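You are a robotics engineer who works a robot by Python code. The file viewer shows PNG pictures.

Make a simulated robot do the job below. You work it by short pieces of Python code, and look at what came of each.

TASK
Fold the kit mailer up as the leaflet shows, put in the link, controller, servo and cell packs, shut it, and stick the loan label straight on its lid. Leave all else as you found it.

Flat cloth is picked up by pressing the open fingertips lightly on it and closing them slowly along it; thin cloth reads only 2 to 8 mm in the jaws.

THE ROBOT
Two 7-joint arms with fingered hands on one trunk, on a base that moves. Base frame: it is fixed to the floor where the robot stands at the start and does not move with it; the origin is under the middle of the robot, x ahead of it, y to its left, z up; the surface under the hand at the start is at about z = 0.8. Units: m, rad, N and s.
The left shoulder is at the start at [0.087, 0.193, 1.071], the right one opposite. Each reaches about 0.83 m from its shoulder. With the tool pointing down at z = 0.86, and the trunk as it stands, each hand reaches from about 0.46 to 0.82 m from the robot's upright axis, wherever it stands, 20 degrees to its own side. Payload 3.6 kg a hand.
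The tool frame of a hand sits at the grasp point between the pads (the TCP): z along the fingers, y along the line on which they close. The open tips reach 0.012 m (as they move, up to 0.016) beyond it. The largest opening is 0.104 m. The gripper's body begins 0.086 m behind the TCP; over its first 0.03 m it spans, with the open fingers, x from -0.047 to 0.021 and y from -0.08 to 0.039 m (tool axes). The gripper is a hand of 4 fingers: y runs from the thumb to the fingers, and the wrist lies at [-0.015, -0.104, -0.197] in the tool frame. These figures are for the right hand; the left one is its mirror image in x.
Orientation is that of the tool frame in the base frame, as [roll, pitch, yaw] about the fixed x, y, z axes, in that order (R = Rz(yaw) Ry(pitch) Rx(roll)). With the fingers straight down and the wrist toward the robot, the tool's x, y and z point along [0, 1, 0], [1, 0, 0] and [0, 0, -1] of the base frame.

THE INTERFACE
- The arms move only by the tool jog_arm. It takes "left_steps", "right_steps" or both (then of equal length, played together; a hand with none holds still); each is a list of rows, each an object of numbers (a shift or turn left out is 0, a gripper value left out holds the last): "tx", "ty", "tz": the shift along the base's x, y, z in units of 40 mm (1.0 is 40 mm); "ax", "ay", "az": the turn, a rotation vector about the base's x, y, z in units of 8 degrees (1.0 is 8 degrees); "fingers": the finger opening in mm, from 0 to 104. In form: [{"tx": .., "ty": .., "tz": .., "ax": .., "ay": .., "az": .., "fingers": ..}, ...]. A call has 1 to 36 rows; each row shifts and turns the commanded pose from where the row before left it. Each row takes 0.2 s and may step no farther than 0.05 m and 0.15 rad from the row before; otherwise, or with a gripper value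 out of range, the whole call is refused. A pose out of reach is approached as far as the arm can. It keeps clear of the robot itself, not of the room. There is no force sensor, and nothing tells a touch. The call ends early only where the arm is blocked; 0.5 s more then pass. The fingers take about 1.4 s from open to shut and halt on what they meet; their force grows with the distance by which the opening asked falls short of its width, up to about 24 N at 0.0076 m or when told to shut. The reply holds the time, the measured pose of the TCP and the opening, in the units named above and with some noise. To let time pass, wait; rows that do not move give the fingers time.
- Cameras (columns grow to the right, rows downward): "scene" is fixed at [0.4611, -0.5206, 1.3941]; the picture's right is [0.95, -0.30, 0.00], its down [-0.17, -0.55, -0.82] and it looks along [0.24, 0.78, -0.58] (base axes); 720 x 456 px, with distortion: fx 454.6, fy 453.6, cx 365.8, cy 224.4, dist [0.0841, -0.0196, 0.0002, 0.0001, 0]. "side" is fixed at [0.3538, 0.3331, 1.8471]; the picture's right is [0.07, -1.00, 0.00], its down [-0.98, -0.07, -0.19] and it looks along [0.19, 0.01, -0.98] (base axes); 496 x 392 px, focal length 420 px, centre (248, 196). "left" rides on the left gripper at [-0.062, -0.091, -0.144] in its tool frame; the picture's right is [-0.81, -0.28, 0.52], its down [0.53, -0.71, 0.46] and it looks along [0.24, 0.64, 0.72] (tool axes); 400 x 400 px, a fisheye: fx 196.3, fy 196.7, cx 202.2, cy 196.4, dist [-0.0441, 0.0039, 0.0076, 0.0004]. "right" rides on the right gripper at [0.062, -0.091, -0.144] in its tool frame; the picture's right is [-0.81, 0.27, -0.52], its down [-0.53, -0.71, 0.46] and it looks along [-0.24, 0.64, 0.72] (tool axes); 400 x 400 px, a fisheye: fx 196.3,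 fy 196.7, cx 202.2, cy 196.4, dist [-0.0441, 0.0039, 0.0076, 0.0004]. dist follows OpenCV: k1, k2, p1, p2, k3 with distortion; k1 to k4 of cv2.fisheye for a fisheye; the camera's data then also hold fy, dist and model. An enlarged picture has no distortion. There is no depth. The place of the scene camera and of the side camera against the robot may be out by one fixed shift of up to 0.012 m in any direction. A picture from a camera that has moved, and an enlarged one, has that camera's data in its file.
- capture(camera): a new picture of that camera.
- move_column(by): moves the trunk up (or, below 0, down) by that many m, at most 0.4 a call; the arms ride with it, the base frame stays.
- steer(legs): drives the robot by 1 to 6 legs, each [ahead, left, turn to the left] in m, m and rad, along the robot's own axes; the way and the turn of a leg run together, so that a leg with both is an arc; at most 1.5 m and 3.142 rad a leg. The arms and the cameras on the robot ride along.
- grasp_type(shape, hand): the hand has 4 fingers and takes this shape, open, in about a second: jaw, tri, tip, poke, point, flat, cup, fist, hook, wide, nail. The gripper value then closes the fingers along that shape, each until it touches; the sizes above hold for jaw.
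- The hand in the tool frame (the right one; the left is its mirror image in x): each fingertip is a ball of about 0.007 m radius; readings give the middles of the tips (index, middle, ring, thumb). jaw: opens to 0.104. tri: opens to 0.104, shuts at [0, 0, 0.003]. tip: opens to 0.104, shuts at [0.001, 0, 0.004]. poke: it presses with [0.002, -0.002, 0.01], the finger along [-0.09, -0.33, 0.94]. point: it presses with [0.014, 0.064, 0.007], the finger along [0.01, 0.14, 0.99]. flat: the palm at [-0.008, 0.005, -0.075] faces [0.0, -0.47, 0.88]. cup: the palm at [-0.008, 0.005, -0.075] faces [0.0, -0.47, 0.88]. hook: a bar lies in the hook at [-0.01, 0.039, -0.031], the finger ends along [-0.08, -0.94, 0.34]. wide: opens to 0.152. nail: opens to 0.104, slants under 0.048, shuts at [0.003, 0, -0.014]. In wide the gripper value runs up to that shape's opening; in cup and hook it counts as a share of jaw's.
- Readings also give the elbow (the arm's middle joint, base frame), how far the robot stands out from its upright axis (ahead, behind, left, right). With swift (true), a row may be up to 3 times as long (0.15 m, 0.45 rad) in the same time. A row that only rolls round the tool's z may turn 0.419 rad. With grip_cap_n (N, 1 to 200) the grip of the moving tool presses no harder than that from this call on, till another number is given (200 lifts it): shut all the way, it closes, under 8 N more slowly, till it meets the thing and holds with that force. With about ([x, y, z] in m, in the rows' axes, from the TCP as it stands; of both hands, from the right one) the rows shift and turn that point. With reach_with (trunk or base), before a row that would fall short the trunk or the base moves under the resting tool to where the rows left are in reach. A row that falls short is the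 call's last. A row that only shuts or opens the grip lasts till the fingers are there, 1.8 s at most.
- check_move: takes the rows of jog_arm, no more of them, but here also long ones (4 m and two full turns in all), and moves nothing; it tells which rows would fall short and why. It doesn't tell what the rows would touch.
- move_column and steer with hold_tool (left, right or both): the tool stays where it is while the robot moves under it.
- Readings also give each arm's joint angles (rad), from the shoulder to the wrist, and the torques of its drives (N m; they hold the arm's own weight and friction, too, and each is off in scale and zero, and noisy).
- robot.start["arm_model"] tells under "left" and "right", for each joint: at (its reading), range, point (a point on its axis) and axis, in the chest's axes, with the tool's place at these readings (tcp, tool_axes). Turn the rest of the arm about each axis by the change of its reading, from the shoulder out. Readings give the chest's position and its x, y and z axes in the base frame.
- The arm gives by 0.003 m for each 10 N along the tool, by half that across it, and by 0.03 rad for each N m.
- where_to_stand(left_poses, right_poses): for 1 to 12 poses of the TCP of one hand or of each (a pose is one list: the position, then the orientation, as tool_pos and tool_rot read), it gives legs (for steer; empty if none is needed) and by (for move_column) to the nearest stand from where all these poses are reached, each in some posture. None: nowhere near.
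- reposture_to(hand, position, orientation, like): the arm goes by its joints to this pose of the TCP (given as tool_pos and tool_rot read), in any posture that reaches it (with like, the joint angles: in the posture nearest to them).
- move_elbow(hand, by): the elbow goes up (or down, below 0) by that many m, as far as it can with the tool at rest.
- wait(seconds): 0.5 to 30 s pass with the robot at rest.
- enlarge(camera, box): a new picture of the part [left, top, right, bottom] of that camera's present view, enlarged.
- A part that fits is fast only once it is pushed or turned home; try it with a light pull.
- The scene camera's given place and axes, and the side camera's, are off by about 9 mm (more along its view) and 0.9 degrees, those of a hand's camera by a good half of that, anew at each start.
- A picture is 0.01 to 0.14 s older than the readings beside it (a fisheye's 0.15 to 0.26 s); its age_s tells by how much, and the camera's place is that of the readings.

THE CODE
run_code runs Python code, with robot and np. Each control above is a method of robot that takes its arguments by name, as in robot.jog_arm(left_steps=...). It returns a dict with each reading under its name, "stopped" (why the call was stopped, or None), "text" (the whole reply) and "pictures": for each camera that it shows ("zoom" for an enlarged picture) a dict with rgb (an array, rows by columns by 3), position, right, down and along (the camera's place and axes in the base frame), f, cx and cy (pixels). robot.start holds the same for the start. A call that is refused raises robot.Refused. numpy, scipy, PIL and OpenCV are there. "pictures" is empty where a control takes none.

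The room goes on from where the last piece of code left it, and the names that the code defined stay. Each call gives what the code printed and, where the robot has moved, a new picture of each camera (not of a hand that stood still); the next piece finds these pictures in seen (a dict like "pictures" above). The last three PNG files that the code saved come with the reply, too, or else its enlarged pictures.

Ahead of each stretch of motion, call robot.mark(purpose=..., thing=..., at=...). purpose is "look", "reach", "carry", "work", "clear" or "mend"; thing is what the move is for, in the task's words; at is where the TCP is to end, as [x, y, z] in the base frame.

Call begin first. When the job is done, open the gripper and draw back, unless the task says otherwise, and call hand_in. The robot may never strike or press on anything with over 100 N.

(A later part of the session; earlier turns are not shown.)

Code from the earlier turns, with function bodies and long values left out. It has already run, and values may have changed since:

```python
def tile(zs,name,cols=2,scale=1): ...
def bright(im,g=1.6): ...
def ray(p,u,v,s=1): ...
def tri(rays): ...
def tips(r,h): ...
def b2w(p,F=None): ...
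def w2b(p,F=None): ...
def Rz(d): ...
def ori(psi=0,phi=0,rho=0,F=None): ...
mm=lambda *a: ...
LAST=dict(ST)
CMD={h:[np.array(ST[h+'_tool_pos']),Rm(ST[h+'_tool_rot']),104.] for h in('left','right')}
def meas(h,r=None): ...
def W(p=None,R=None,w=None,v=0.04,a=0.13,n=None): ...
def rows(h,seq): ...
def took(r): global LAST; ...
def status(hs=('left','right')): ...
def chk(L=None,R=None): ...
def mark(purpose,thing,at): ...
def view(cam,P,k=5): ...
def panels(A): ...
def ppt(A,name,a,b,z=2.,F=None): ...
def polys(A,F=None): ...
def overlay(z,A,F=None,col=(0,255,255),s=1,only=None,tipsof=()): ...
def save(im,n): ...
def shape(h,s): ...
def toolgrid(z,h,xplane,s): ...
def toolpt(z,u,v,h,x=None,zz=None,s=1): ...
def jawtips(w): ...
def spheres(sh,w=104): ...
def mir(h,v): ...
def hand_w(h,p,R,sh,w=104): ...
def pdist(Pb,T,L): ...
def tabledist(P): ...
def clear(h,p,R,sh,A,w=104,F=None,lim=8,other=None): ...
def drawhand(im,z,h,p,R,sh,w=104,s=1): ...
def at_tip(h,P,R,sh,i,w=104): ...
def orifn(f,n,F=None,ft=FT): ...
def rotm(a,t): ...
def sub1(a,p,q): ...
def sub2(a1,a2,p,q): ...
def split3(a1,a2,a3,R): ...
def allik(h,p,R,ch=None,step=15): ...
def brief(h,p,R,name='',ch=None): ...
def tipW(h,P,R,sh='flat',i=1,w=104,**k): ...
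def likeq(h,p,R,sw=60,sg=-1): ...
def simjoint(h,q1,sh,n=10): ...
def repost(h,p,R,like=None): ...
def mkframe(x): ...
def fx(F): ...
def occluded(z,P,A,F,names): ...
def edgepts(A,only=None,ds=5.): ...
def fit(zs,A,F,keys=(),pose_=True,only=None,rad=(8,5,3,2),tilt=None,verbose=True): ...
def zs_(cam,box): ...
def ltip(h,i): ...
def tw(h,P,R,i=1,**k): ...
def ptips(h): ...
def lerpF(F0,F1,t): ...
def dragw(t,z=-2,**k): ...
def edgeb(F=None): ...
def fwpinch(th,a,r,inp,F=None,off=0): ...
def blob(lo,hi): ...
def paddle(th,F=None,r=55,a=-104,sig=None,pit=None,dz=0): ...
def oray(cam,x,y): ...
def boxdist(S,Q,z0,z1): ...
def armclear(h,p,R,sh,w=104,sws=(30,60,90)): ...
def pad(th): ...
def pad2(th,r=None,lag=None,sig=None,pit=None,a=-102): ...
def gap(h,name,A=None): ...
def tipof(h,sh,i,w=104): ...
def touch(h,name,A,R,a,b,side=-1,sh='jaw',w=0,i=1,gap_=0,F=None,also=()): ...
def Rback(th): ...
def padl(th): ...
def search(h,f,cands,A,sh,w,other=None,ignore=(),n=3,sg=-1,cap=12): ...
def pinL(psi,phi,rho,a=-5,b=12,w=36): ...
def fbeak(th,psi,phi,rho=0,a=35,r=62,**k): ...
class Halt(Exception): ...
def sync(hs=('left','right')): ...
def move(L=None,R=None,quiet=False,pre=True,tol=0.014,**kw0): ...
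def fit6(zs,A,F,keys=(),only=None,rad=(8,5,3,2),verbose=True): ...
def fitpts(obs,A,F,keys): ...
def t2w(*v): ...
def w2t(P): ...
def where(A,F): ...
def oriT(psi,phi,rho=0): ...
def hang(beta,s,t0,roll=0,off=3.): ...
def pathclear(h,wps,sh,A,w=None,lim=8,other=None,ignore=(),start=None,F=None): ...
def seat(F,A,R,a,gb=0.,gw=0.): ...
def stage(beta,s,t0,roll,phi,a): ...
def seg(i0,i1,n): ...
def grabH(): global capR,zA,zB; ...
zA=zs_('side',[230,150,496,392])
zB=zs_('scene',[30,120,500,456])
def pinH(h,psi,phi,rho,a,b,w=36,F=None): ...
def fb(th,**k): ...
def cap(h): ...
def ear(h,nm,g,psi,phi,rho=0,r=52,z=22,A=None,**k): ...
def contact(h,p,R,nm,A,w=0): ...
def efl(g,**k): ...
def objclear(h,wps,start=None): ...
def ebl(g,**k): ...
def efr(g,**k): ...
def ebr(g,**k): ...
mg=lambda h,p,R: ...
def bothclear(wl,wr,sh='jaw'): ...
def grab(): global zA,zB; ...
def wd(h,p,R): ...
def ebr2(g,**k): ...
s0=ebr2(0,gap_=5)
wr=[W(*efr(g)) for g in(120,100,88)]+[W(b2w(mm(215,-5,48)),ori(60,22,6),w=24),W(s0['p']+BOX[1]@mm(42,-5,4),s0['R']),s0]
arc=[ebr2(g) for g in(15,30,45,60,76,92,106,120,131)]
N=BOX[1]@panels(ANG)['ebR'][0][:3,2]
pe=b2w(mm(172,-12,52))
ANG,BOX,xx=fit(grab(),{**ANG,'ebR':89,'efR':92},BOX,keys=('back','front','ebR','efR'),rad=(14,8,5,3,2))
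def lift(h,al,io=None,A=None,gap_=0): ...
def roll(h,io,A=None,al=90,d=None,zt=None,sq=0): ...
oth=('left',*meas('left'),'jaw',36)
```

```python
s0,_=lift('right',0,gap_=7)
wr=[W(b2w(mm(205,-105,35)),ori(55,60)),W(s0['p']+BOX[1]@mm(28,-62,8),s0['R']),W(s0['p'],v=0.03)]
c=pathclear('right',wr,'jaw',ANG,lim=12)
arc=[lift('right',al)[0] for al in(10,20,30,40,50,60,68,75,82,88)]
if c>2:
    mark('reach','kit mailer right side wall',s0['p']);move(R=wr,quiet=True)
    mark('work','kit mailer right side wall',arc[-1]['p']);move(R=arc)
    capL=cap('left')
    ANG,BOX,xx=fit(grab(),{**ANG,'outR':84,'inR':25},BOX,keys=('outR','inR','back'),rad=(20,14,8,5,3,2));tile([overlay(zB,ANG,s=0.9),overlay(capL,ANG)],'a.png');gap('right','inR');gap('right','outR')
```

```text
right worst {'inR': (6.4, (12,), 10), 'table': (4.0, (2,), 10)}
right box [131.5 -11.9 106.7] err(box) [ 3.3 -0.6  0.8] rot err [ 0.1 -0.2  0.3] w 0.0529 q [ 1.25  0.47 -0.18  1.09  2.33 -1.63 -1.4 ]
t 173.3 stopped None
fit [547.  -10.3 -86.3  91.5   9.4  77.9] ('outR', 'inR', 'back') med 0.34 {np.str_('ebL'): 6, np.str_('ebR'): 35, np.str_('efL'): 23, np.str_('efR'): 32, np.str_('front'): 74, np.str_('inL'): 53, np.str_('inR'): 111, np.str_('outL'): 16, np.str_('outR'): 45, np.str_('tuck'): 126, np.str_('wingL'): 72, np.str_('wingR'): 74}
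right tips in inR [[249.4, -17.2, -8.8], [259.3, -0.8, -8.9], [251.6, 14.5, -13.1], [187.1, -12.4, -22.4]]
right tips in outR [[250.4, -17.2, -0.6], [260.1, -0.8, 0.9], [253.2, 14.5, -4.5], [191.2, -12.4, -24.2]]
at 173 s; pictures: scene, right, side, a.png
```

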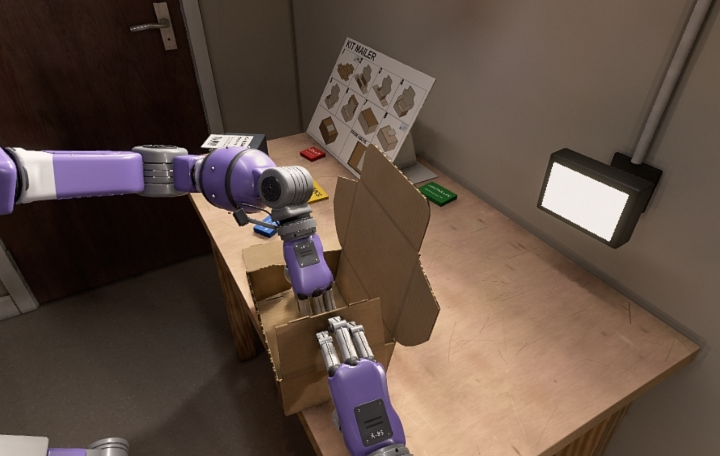

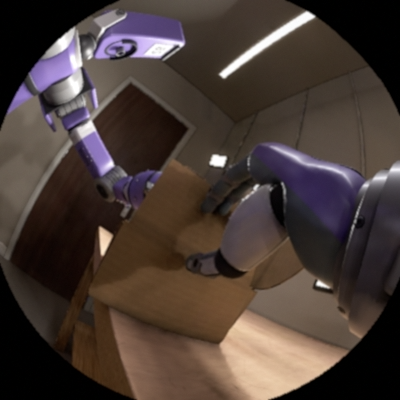

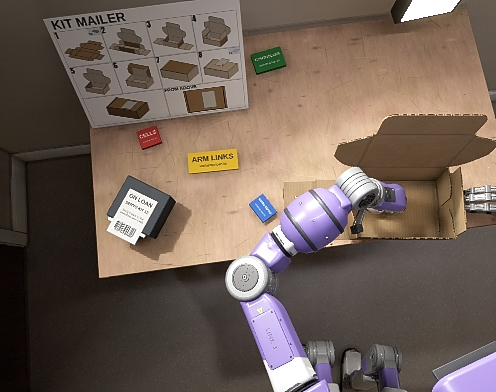

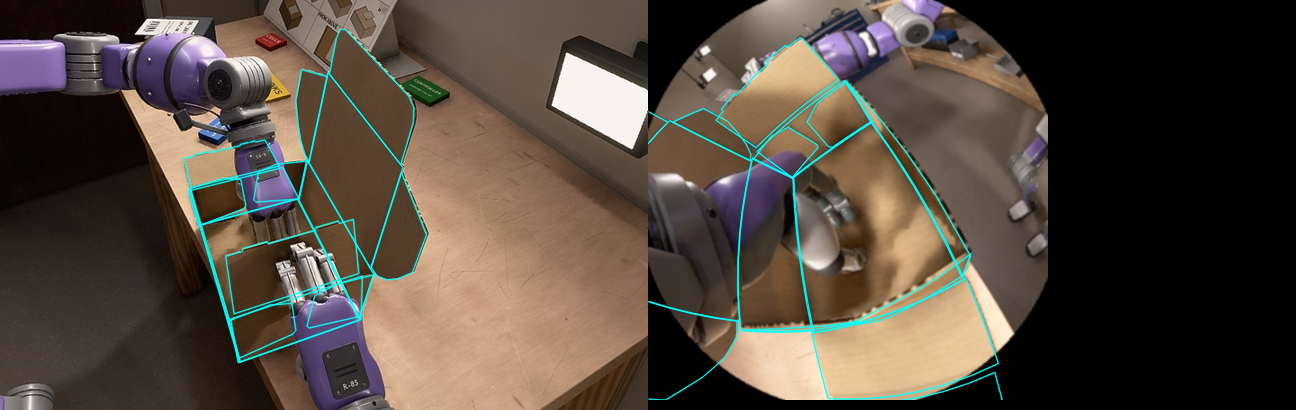

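```python
arc=[roll('right',io,al=91)[0] for io in(20,32,45,58,70,82,94,106,118)]
mark('work','kit mailer right side wall',arc[-1]['p']);move(R=arc)
capL=cap('left')
ANG,BOX,xx=fit(grab(),{**ANG,'outR':90,'inR':115},BOX,keys=('outR','inR','back','front'),rad=(14,8,5,3,2));v=view('scene',b2w(mm(100,0,50)),3.5);tile([overlay(v,ANG,only=['inR','outR']),capL],'a.png');gap('right','inR');gap('right','outR')
```

```text
right box [ 98.9 -11.6  64.9] err(box) [ 3.4 -0.6  3.4] rot err [-0.3 -0.2  0.4] w 0.0458 q [ 1.52  0.6  -0.61  1.45  1.74 -1.56 -1.02]
t 176.6 stopped None
fit [547.  -10.4 -86.3  90.9 116.7  80.4  86.8] ('outR', 'inR', 'back', 'front') med 0.31 {np.str_('ebL'): 5, np.str_('ebR'): 6, np.str_('efL'): 23, np.str_('efR'): 3, np.str_('front'): 70, np.str_('inL'): 54, np.str_('inR'): 69, np.str_('outL'): 16, np.str_('outR'): 15, np.str_('tuck'): 126, np.str_('wingL'): 71, np.str_('wingR'): 48}
right tips in inR [[247.6, -18.4, -5.4], [249.0, -0.7, -6.3], [244.4, 15.0, -7.8], [203.6, -11.5, 33.2]]
right tips in outR [[185.8, -18.4, 48.8], [186.1, -0.7, 50.5], [189.4, 15.0, 47.1], [171.1, -11.5, -7.8]]
at 177 s; pictures: scene, right, side, a.png
```

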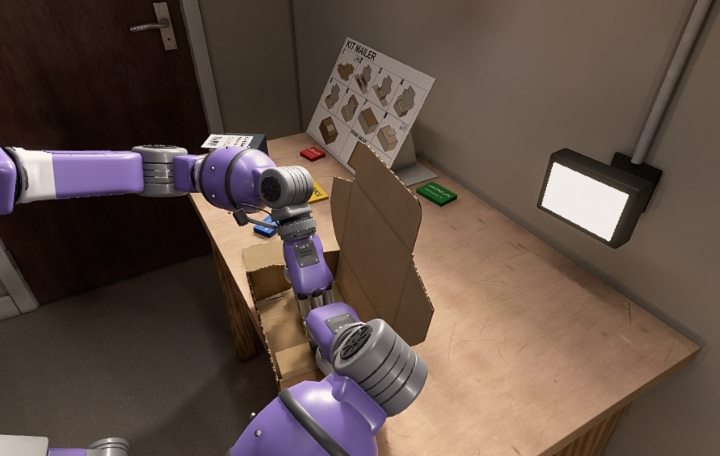

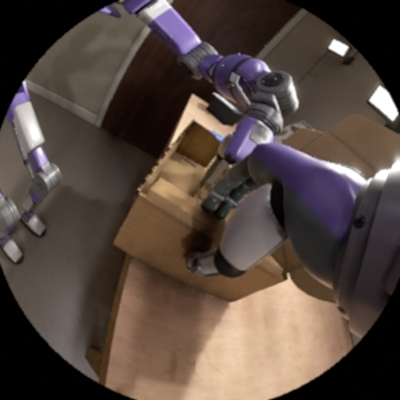

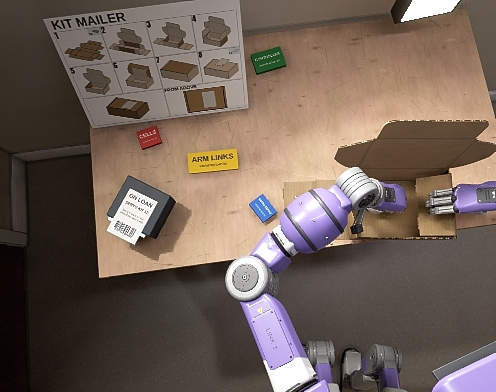

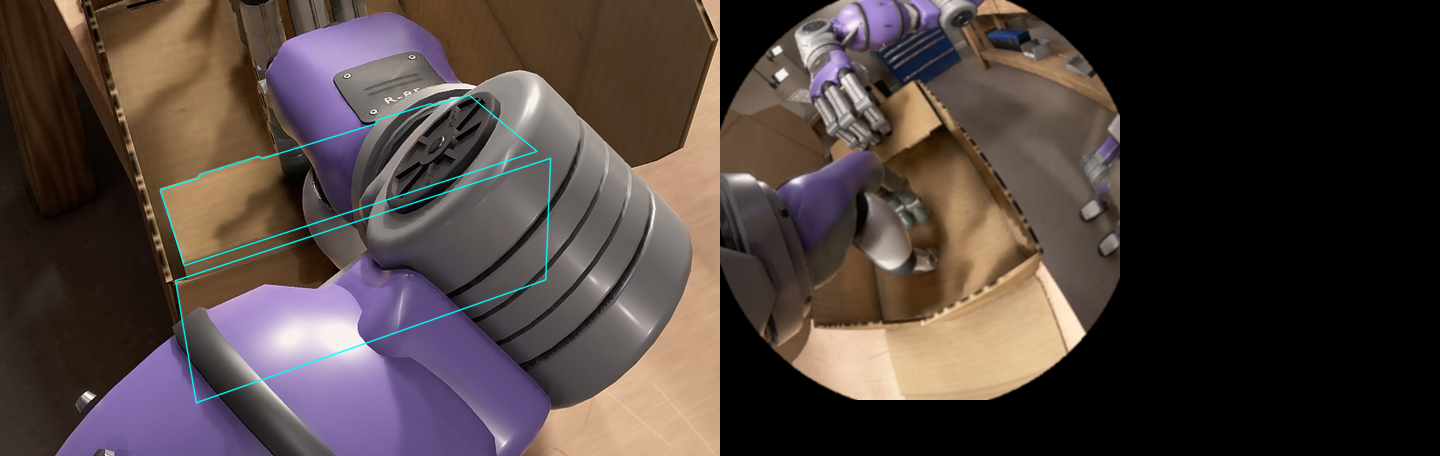

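```python
arc=[roll('right',io,al=90.5)[0] for io in(130,142,153,163,172,180)]
for q in arc: q['n']=2
mark('work','kit mailer right side wall',arc[-1]['p']);move(R=arc+[W(w=0),W(n=3)]);print(LAST['right_joint torques'],(w2b(tips(LAST,'right'))*1000).round(1).tolist())
ANG,BOX,xx=fit(grab(),{**ANG,'outR':90,'inR':178},BOX,keys=('back','front'),rad=(8,5,3,2))
v=view('left',b2w(mm(110,-40,15)),5);v2=view('side',b2w(mm(110,0,30)),6);tile([bright(v['rgb'],1.4),bright(v2['rgb'],1.3)],'a.png',2,1.4)
```

```text
right box [108.   -9.9  50.2] err(box) [-6.5  1.1 18.2] rot err [0.5 2.1 0.6] w 0.0433 q [ 1.62  0.6  -0.76  1.49  1.58 -1.6  -0.93]
t 184.9 stopped None
[2.45, 10.81, -1.5, -3.64, -5.37, -3.35, -0.34] [[76.4, -16.2, 44.8], [73.7, 0.8, 44.8], [78.2, 17.4, 49.5], [129.2, -10.7, 48.7]]
fit [548.  -10.8 -86.1  81.   86.5] ('back', 'front') med 0.36 {np.str_('ebL'): 5, np.str_('ebR'): 5, np.str_('efL'): 24, np.str_('efR'): 5, np.str_('front'): 59, np.str_('inL'): 53, np.str_('inR'): 21, np.str_('outL'): 16, np.str_('outR'): 16, np.str_('tuck'): 125, np.str_('wingL'): 69, np.str_('wingR'): 48}
at 186 s; pictures: scene, right, side, a.png
```

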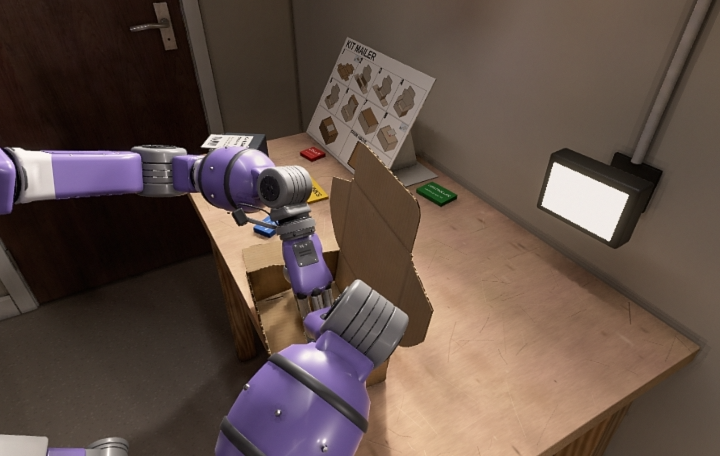

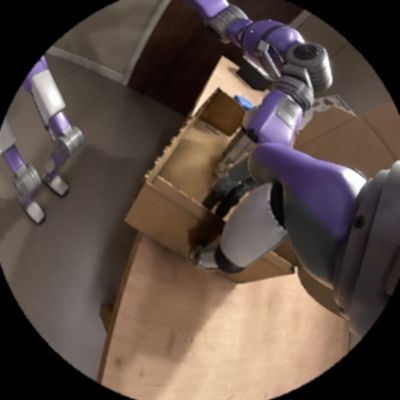

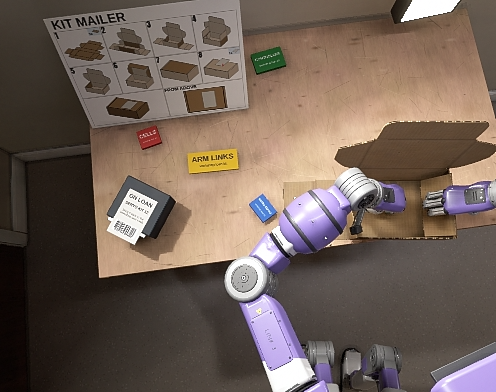

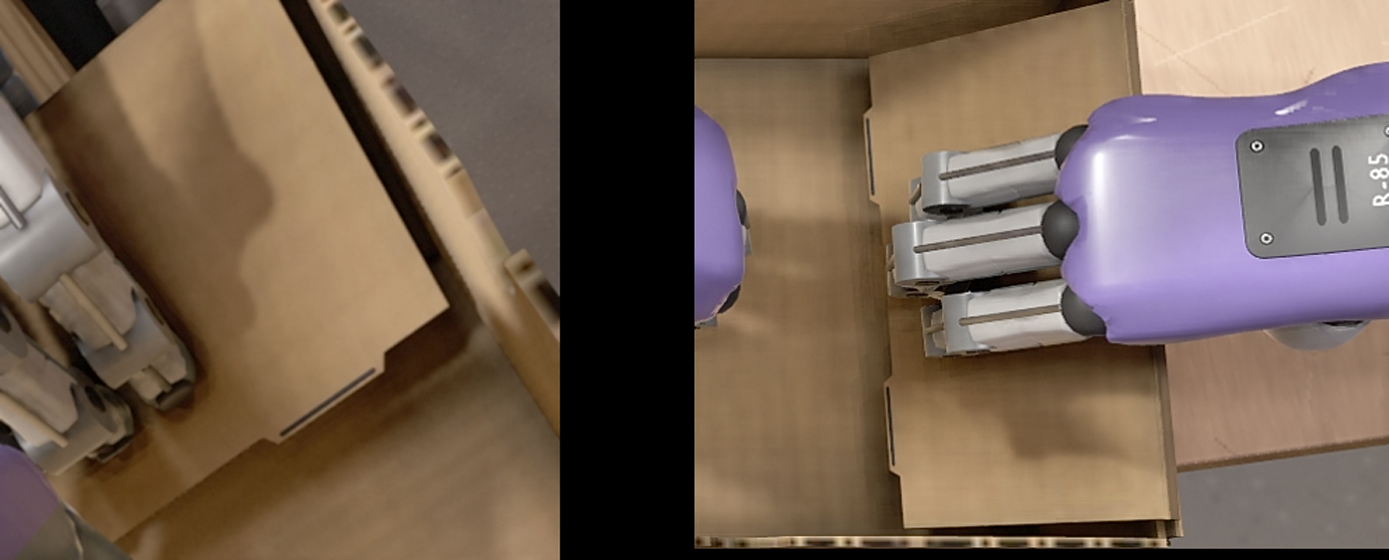

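```python
P,e=tri([ray(v,447,307,1.4),ray(v2,905-694.4,527,1.4)]);print('front lower corner',w2b(P)*1000,e)
P,e=tri([ray(v,378,372,1.4),ray(v2,893-694.4,465,1.4)]);print('tab',w2b(P)*1000,e)
v3=view('right',b2w(mm(112,-72,70)),6);v4=view('side',b2w(mm(112,-70,75)),6);v5=view('left',b2w(mm(112,-72,72)),6)
tile([bright(overlay(x,{**ANG,'outR':90,'inR':146},only=['outR','inR','efR'] if i else ['x']),1.3) for i in(0,1) for x in(v3,v5)],'a.png',4,1)
zz=zs_('side',[432,215,470,245]);zz2=zs_('side',[432,160,470,190]);tile([bright(zz['rgb'],1.3),bright(zz2['rgb'],1.3)],'b.png')
```

```text
front lower corner [ 66.3386 -72.144   21.8182] [0.0, 0.0]
tab [ 65.2156 -53.8348  19.4739] [0.0002, 0.0002]
at 189 s; pictures: a.png, b.png
```

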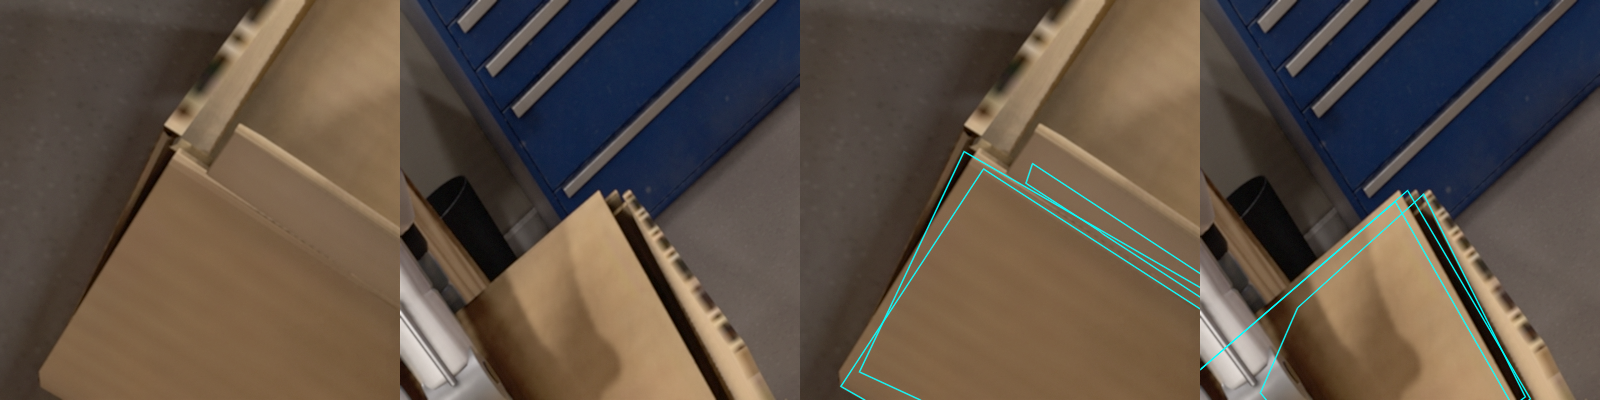

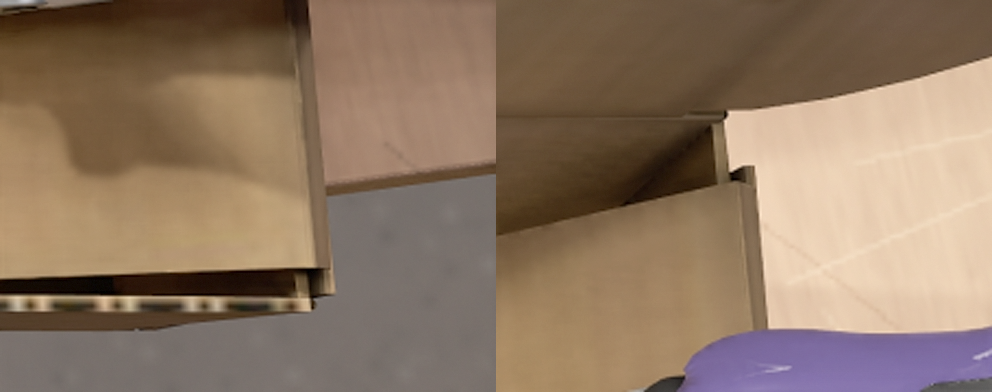

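```python
for nm,rs in (('inner top',[ray(zz,302,268),ray(v5,199,191),ray(v3,238,124)]),('outer top',[ray(zz,333,294),ray(v3,176,149)]),('front wall top',[ray(zz,309,310),ray(v3,165,128),ray(v5,229,191)])):
    P,e=tri(rs);print(nm,(w2b(P)*1000).round(1),e)
a1=zs_('side',[410,165,480,235]);a2=view('left',b2w(mm(95,-72,45)),4);a3=view('right',b2w(mm(110,-60,45)),3);a4=view('right',b2w(mm(112,70,60)),4)
tile([bright(x['rgb'],2.0) for x in(a1,a2,a3,a4)],'a.png',2,1.3)
took(robot.wait(seconds=0.5));status(('right',));print(LAST['right_joint torques'])
```

```text
inner top [110.5 -75.9  84.1] [0.0009, 0.0008, 0.0007]
outer top [117.1 -80.3  82.7] [0.0004, 0.0004]
front wall top [113.3 -82.9  78.4] [0.0012, 0.0009, 0.0011]
right box [107.7 -11.3  50.2] err(box) [-6.4  1.1 18.2] rot err [0.5 2.1 0.6] w 0.0433 q [ 1.62  0.6  -0.76  1.49  1.58 -1.6  -0.93]
t 193.0 stopped None
[2.57, 10.66, -1.52, -3.86, -5.35, -3.34, -0.34]
at 193 s; pictures: scene, side, a.png
```

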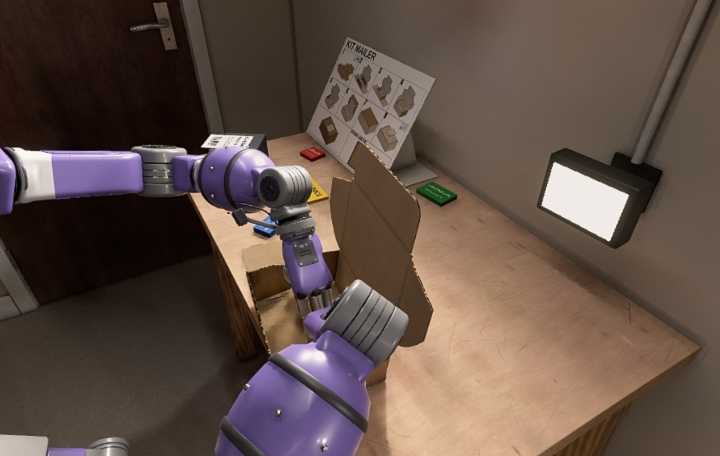

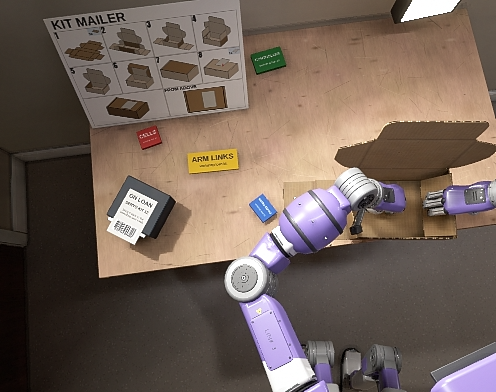

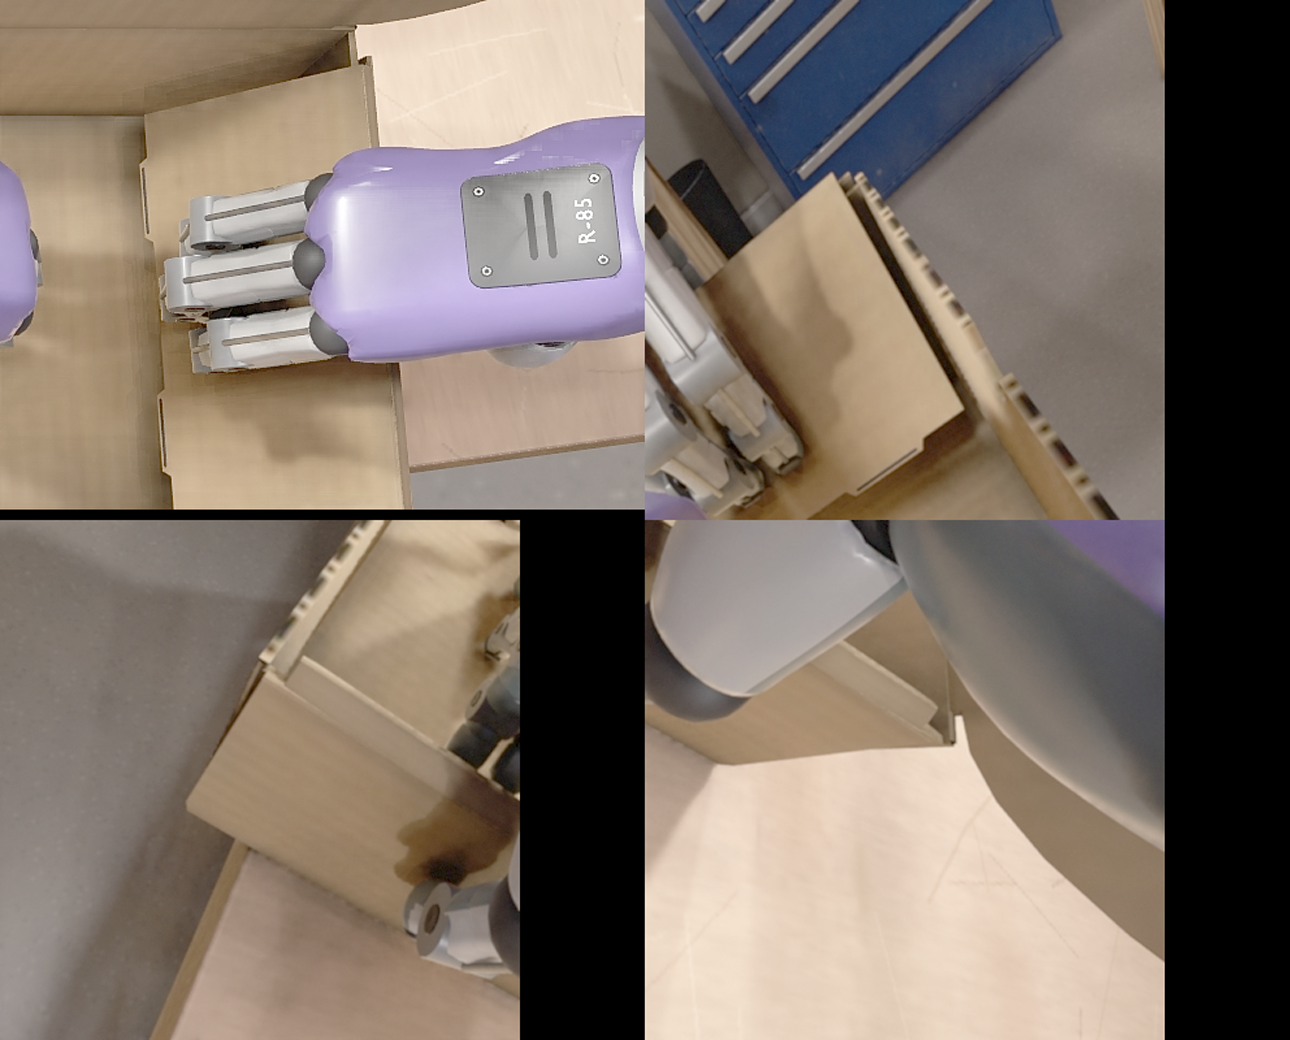

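```python
status()
```

```text
left box [-42.   -1.3  14.8] err(box) [ 0.3 -1.3  4.1] rot err [ 0.5 -0.5  0. ] w 0.0347 q [ 1.74  0.56 -1.12  1.56  1.56 -1.21 -0.62]
right box [107.7 -11.3  50.2] err(box) [-6.4  1.1 18.2] rot err [0.5 2.1 0.6] w 0.0433 q [ 1.62  0.6  -0.76  1.49  1.58 -1.6  -0.93]
t 193.0 stopped None
at 193 s; pictures: none, as the robot has not moved
```

```python
P=b2w(np.array([0.1,0,0.05]))
za=view('side',P,4);zb=view('scene',P,3.5);zl=cap('left');zr=cap('right')
tile([za,zb],'a.png',2,1.3)
tile([zl,zr],'b.png',2,2)
zl2=view('left',P,2);zr2=view('right',P,2)
tile([zl2,zr2],'c.png',2,1.5)
```

```text
at 197 s; pictures: a.png, b.png, c.png
```

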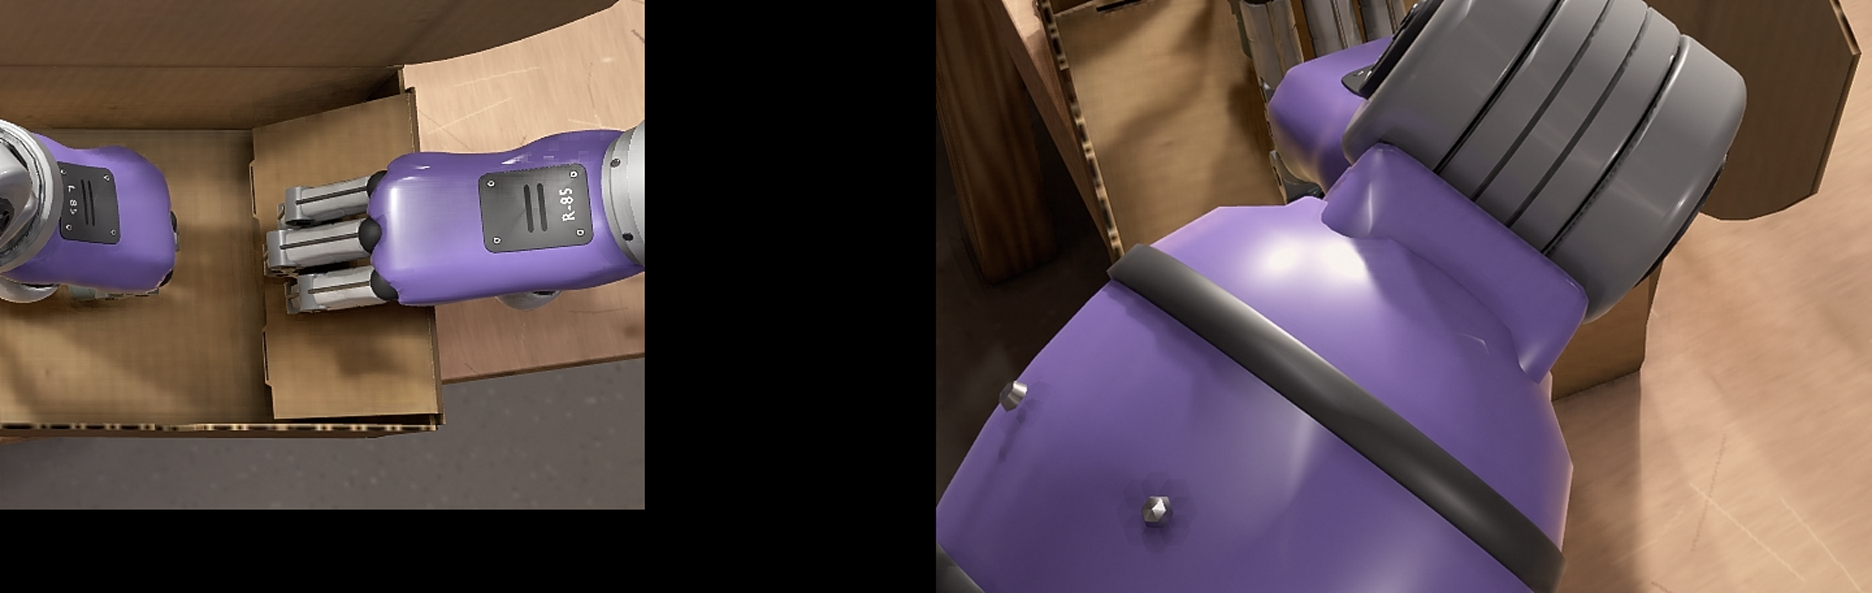

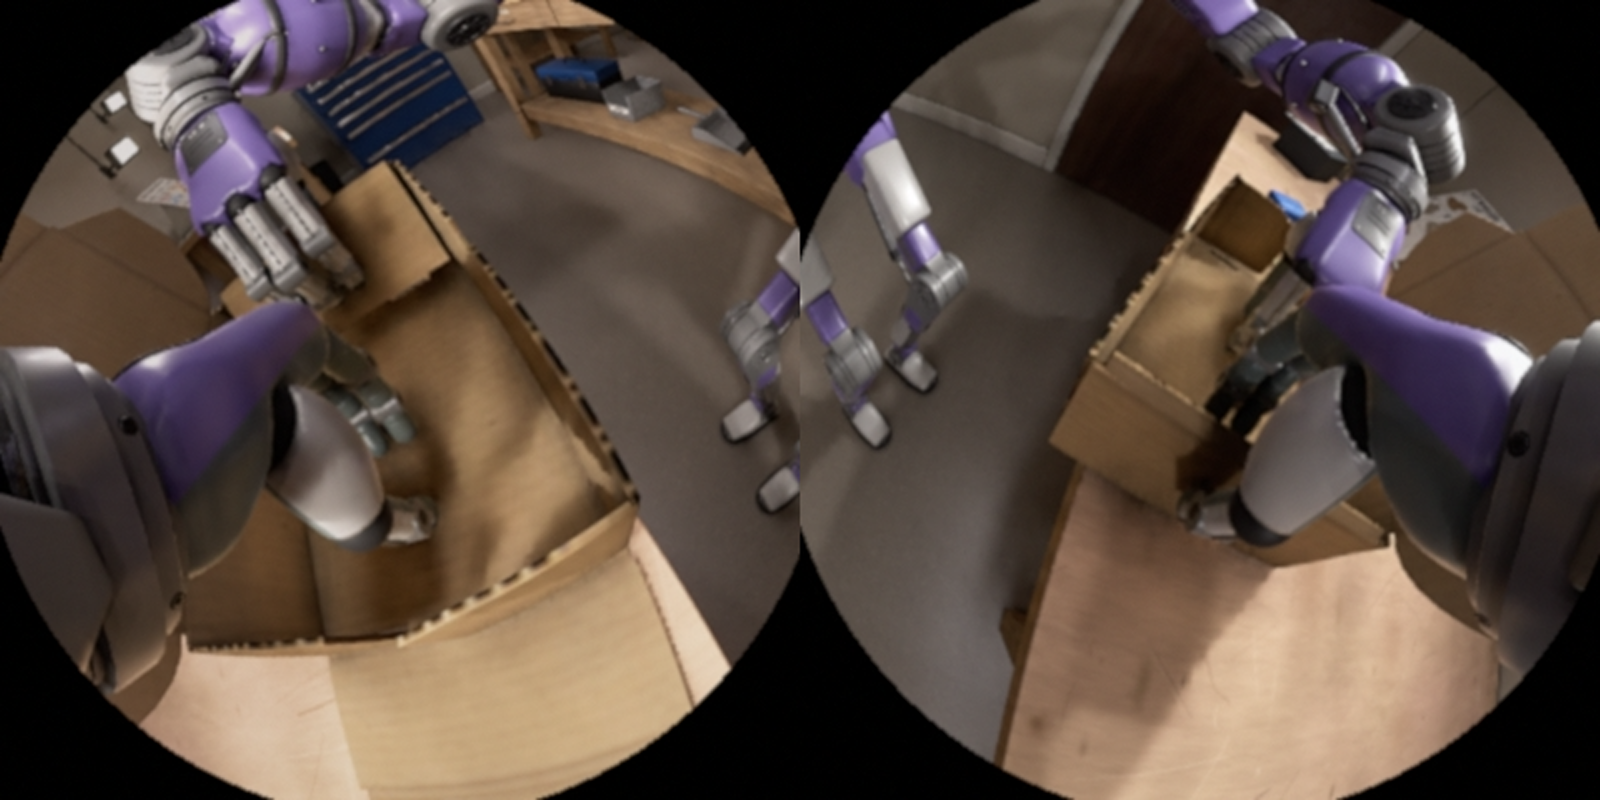

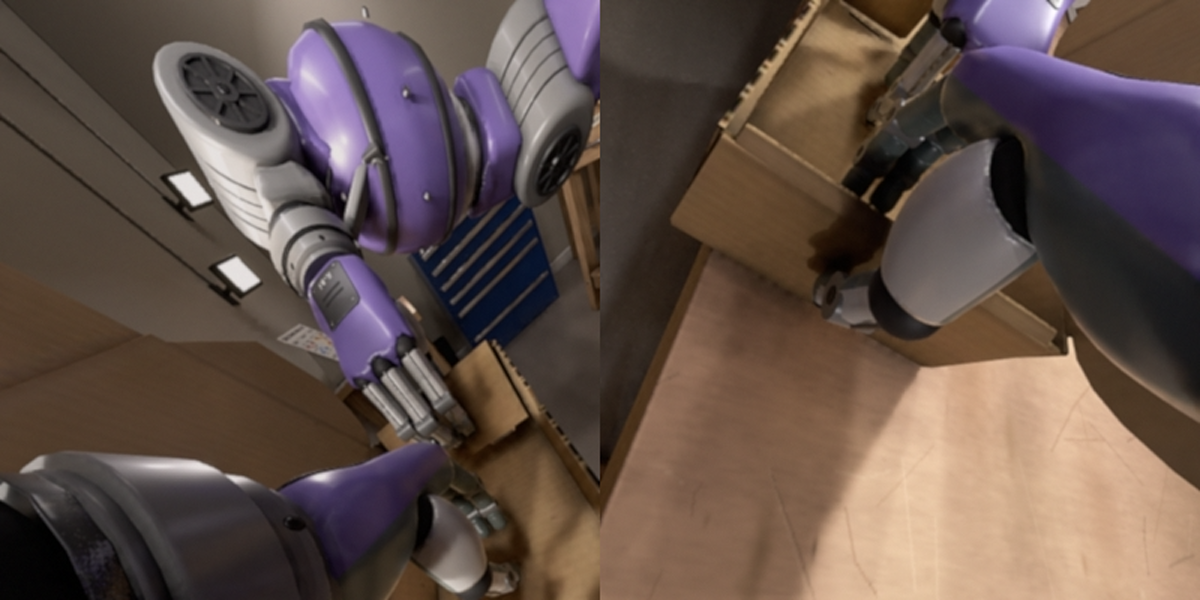

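```python
tq0=np.array(LAST['right_torques']) if 'right_torques' in LAST else None
print([k for k in LAST if k.startswith('right')])
p=b2w(np.array([0.109,-0.011,0.053]))
mark('mend','kit mailer, right inner panel',p)
move(R=[W(p,v=0.008)],tol=0.03)
print((w2b(tips(LAST,'right'))*1000).round(1))
P=b2w(np.array([0.1,0,0.05]))
za=view('side',P,4);zl2=view('left',P,2.5);zr2=view('right',b2w(np.array([0.115,-0.05,0.06])),2.5)
tile([za,zl2,zr2],'a.png',3,1.4)
```

```text
['right_tool_pos', 'right_tool_rot', 'right_grip_width', 'right_shape', 'right_fingertips', 'right_joint angles', 'right_joint torques', 'right_elbow', "right joints allow a turn about the tool's z of", 'right hand out of reach, approached as far as the arm can']
right box [108.2 -11.8  55.6] err(box) [-0.8 -0.8  2.6] rot err [-0.4 -0.1  0.1] w 0.0405 q [ 1.65  0.59 -0.77  1.49  1.56 -1.64 -0.9 ]
t 198.4 stopped None
[[ 78.4 -18.   50. ]
 [ 76.7  -0.7  49.8]
 [ 79.4  16.   53.2]
 [129.4 -12.8  55. ]]
at 198 s; pictures: scene, right, side
```

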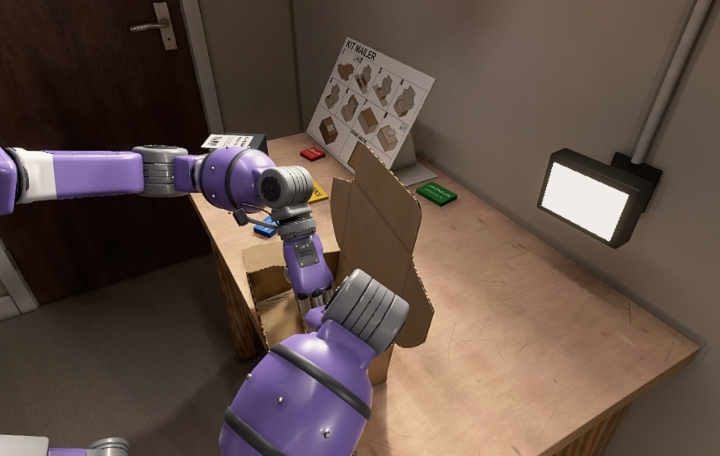

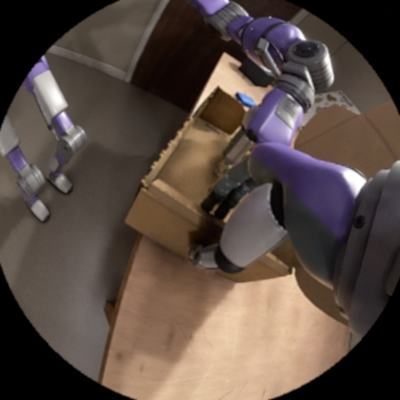

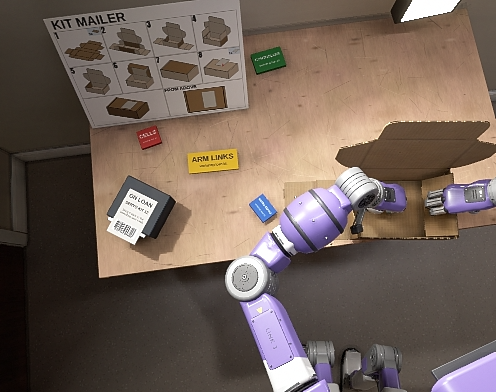

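View a.png

```text
The path a.png is not an absolute path, it should start with `/`. Maybe you meant /a.png?
```

```python
import os;print(os.getcwd())
tile([za,zl2,zr2],'a.png',3,1.4)
print(LAST['right_joint torques'])
print(clear('right',*meas('right'),'jaw',{**ANG,'inR':140},w=40,lim=10))
```

```text
/workdir/runs/start0
[15.35, 3.95, 6.17, 1.71, -0.66, -0.34, -0.01]
{('outR', 3): 9.6, ('inR', 0): -4.1, ('inR', 1): -4.8, ('inR', 2): -1.5}
at 198 s; pictures: none, as the robot has not moved
```

View /workdir/runs/start0/a.png

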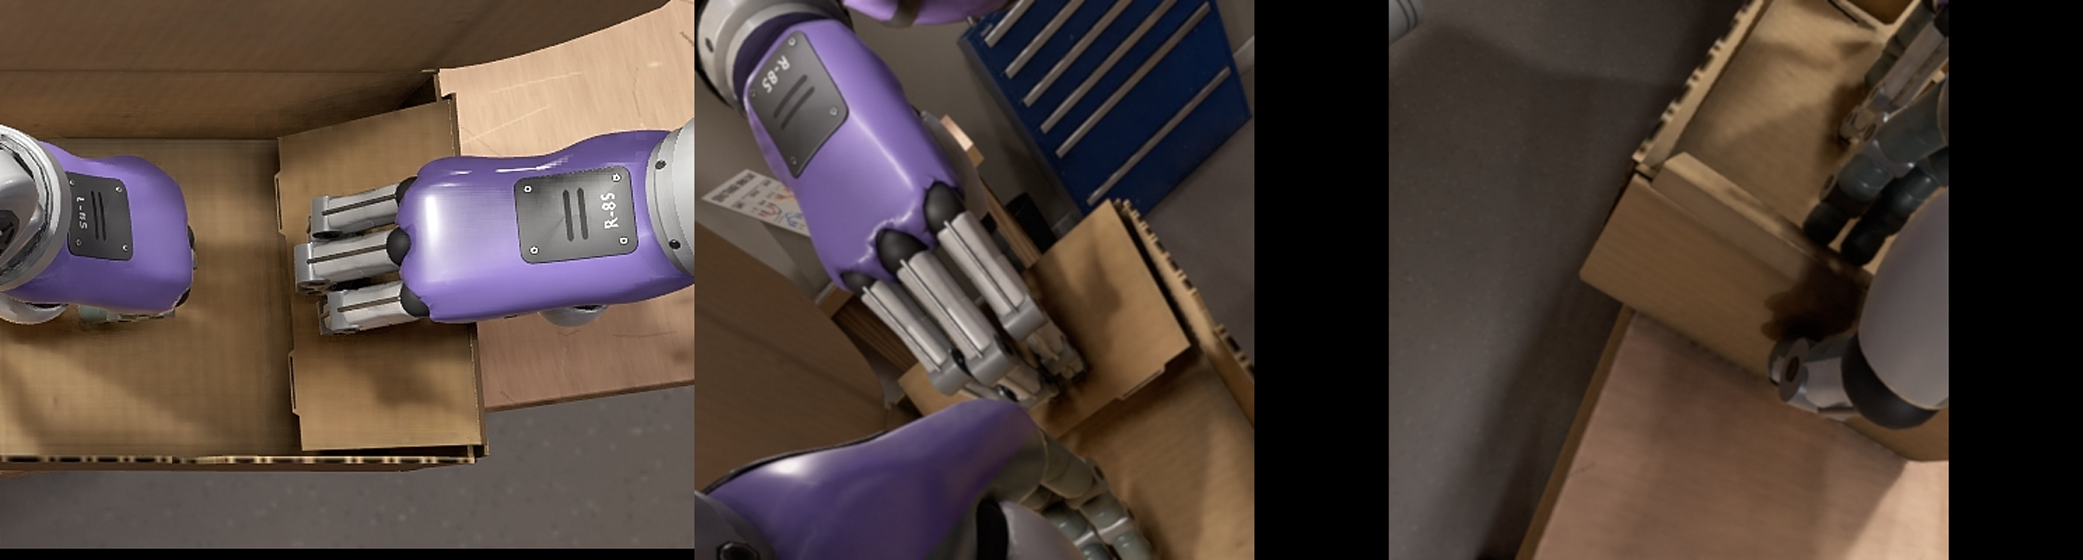

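```python
import inspect
z1=view('side',b2w(np.array([0.1,0.07,0.06])),9);z2=view('side',b2w(np.array([0.1,-0.065,0.06])),9)
z3=view('right',b2w(np.array([0.113,-0.07,0.08])),5);z4=view('left',b2w(np.array([0.1,-0.07,0.06])),5)
g=lambda z,k=0.55:(255*(z['rgb']/255.)**k).astype(np.uint8)
tile([g(z1),g(z2),g(z3),g(z4)],'b.png',2,1.8)
```

```text
at 198 s; pictures: b.png
```

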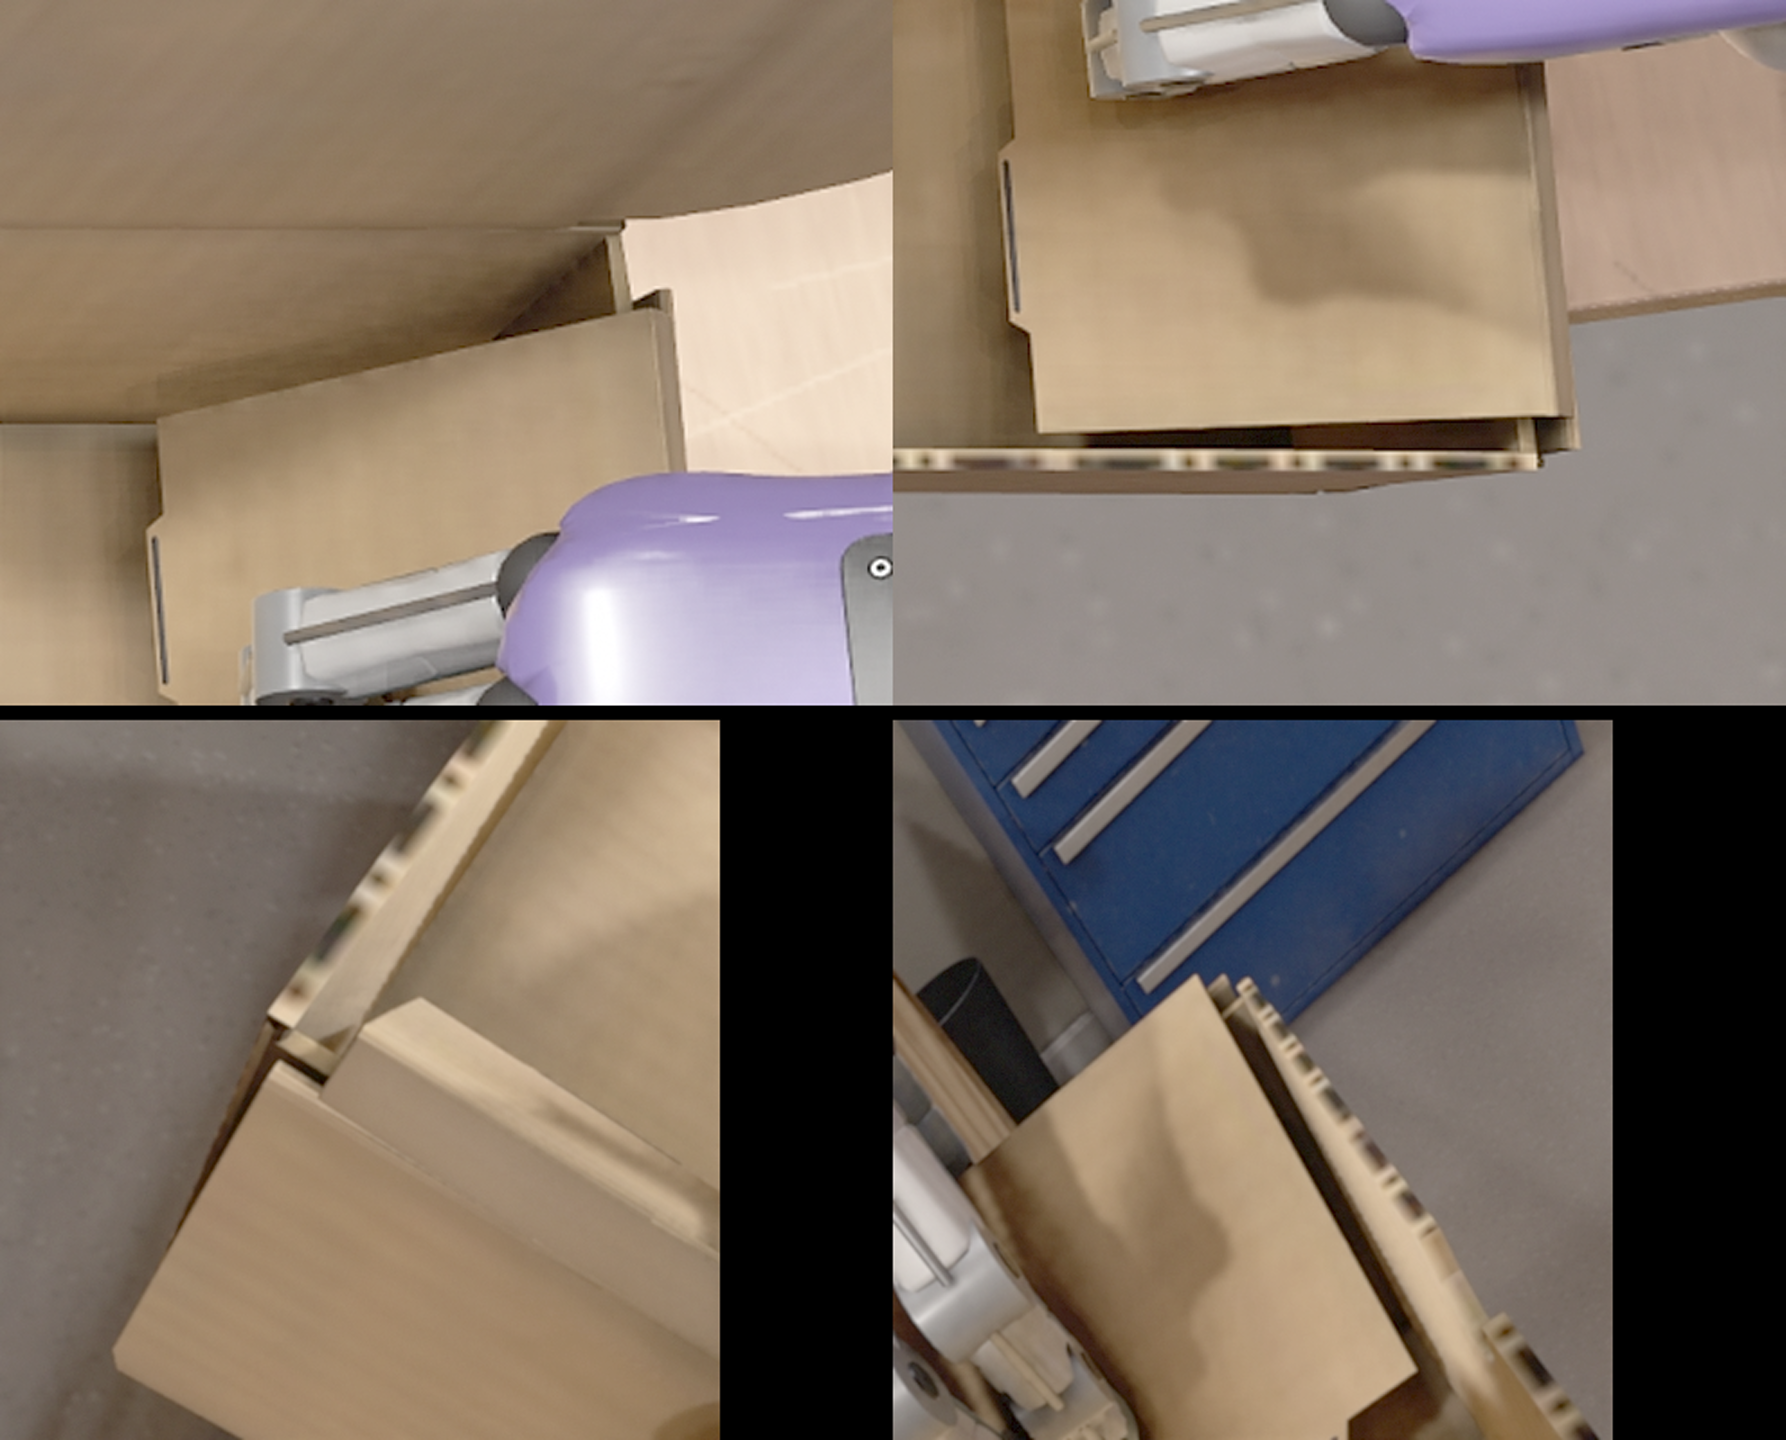

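```python
ANG['inR']=142
zs=grab()
A2,B2,xx=fit(zs+[cap('left'),cap('right')],ANG,BOX,keys=('back','front','lid','ebL','efL','outR','inR','wingL','wingR','tuck'),rad=(5,3,2))
tile([overlay(zA,A2,B2,s=2),overlay(zB,A2,B2,s=1.5)],'a.png',2)
```

```text
fit [546.8 -12.1 -86.2  81.8  87.1  -0.9  89.5  85.4  89.  138.4   5.5   0.8   0.4] ('back', 'front', 'lid', 'ebL', 'efL', 'outR', 'inR', 'wingL', 'wingR', 'tuck') med 0.33 {np.str_('ebL'): 25, np.str_('ebR'): 8, np.str_('efL'): 84, np.str_('efR'): 8, np.str_('front'): 137, np.str_('inL'): 55, np.str_('inR'): 86, np.str_('outL'): 45, np.str_('outR'): 52, np.str_('tuck'): 139, np.str_('wingL'): 100, np.str_('wingR'): 67}
at 198 s; pictures: none, as the robot has not moved
```

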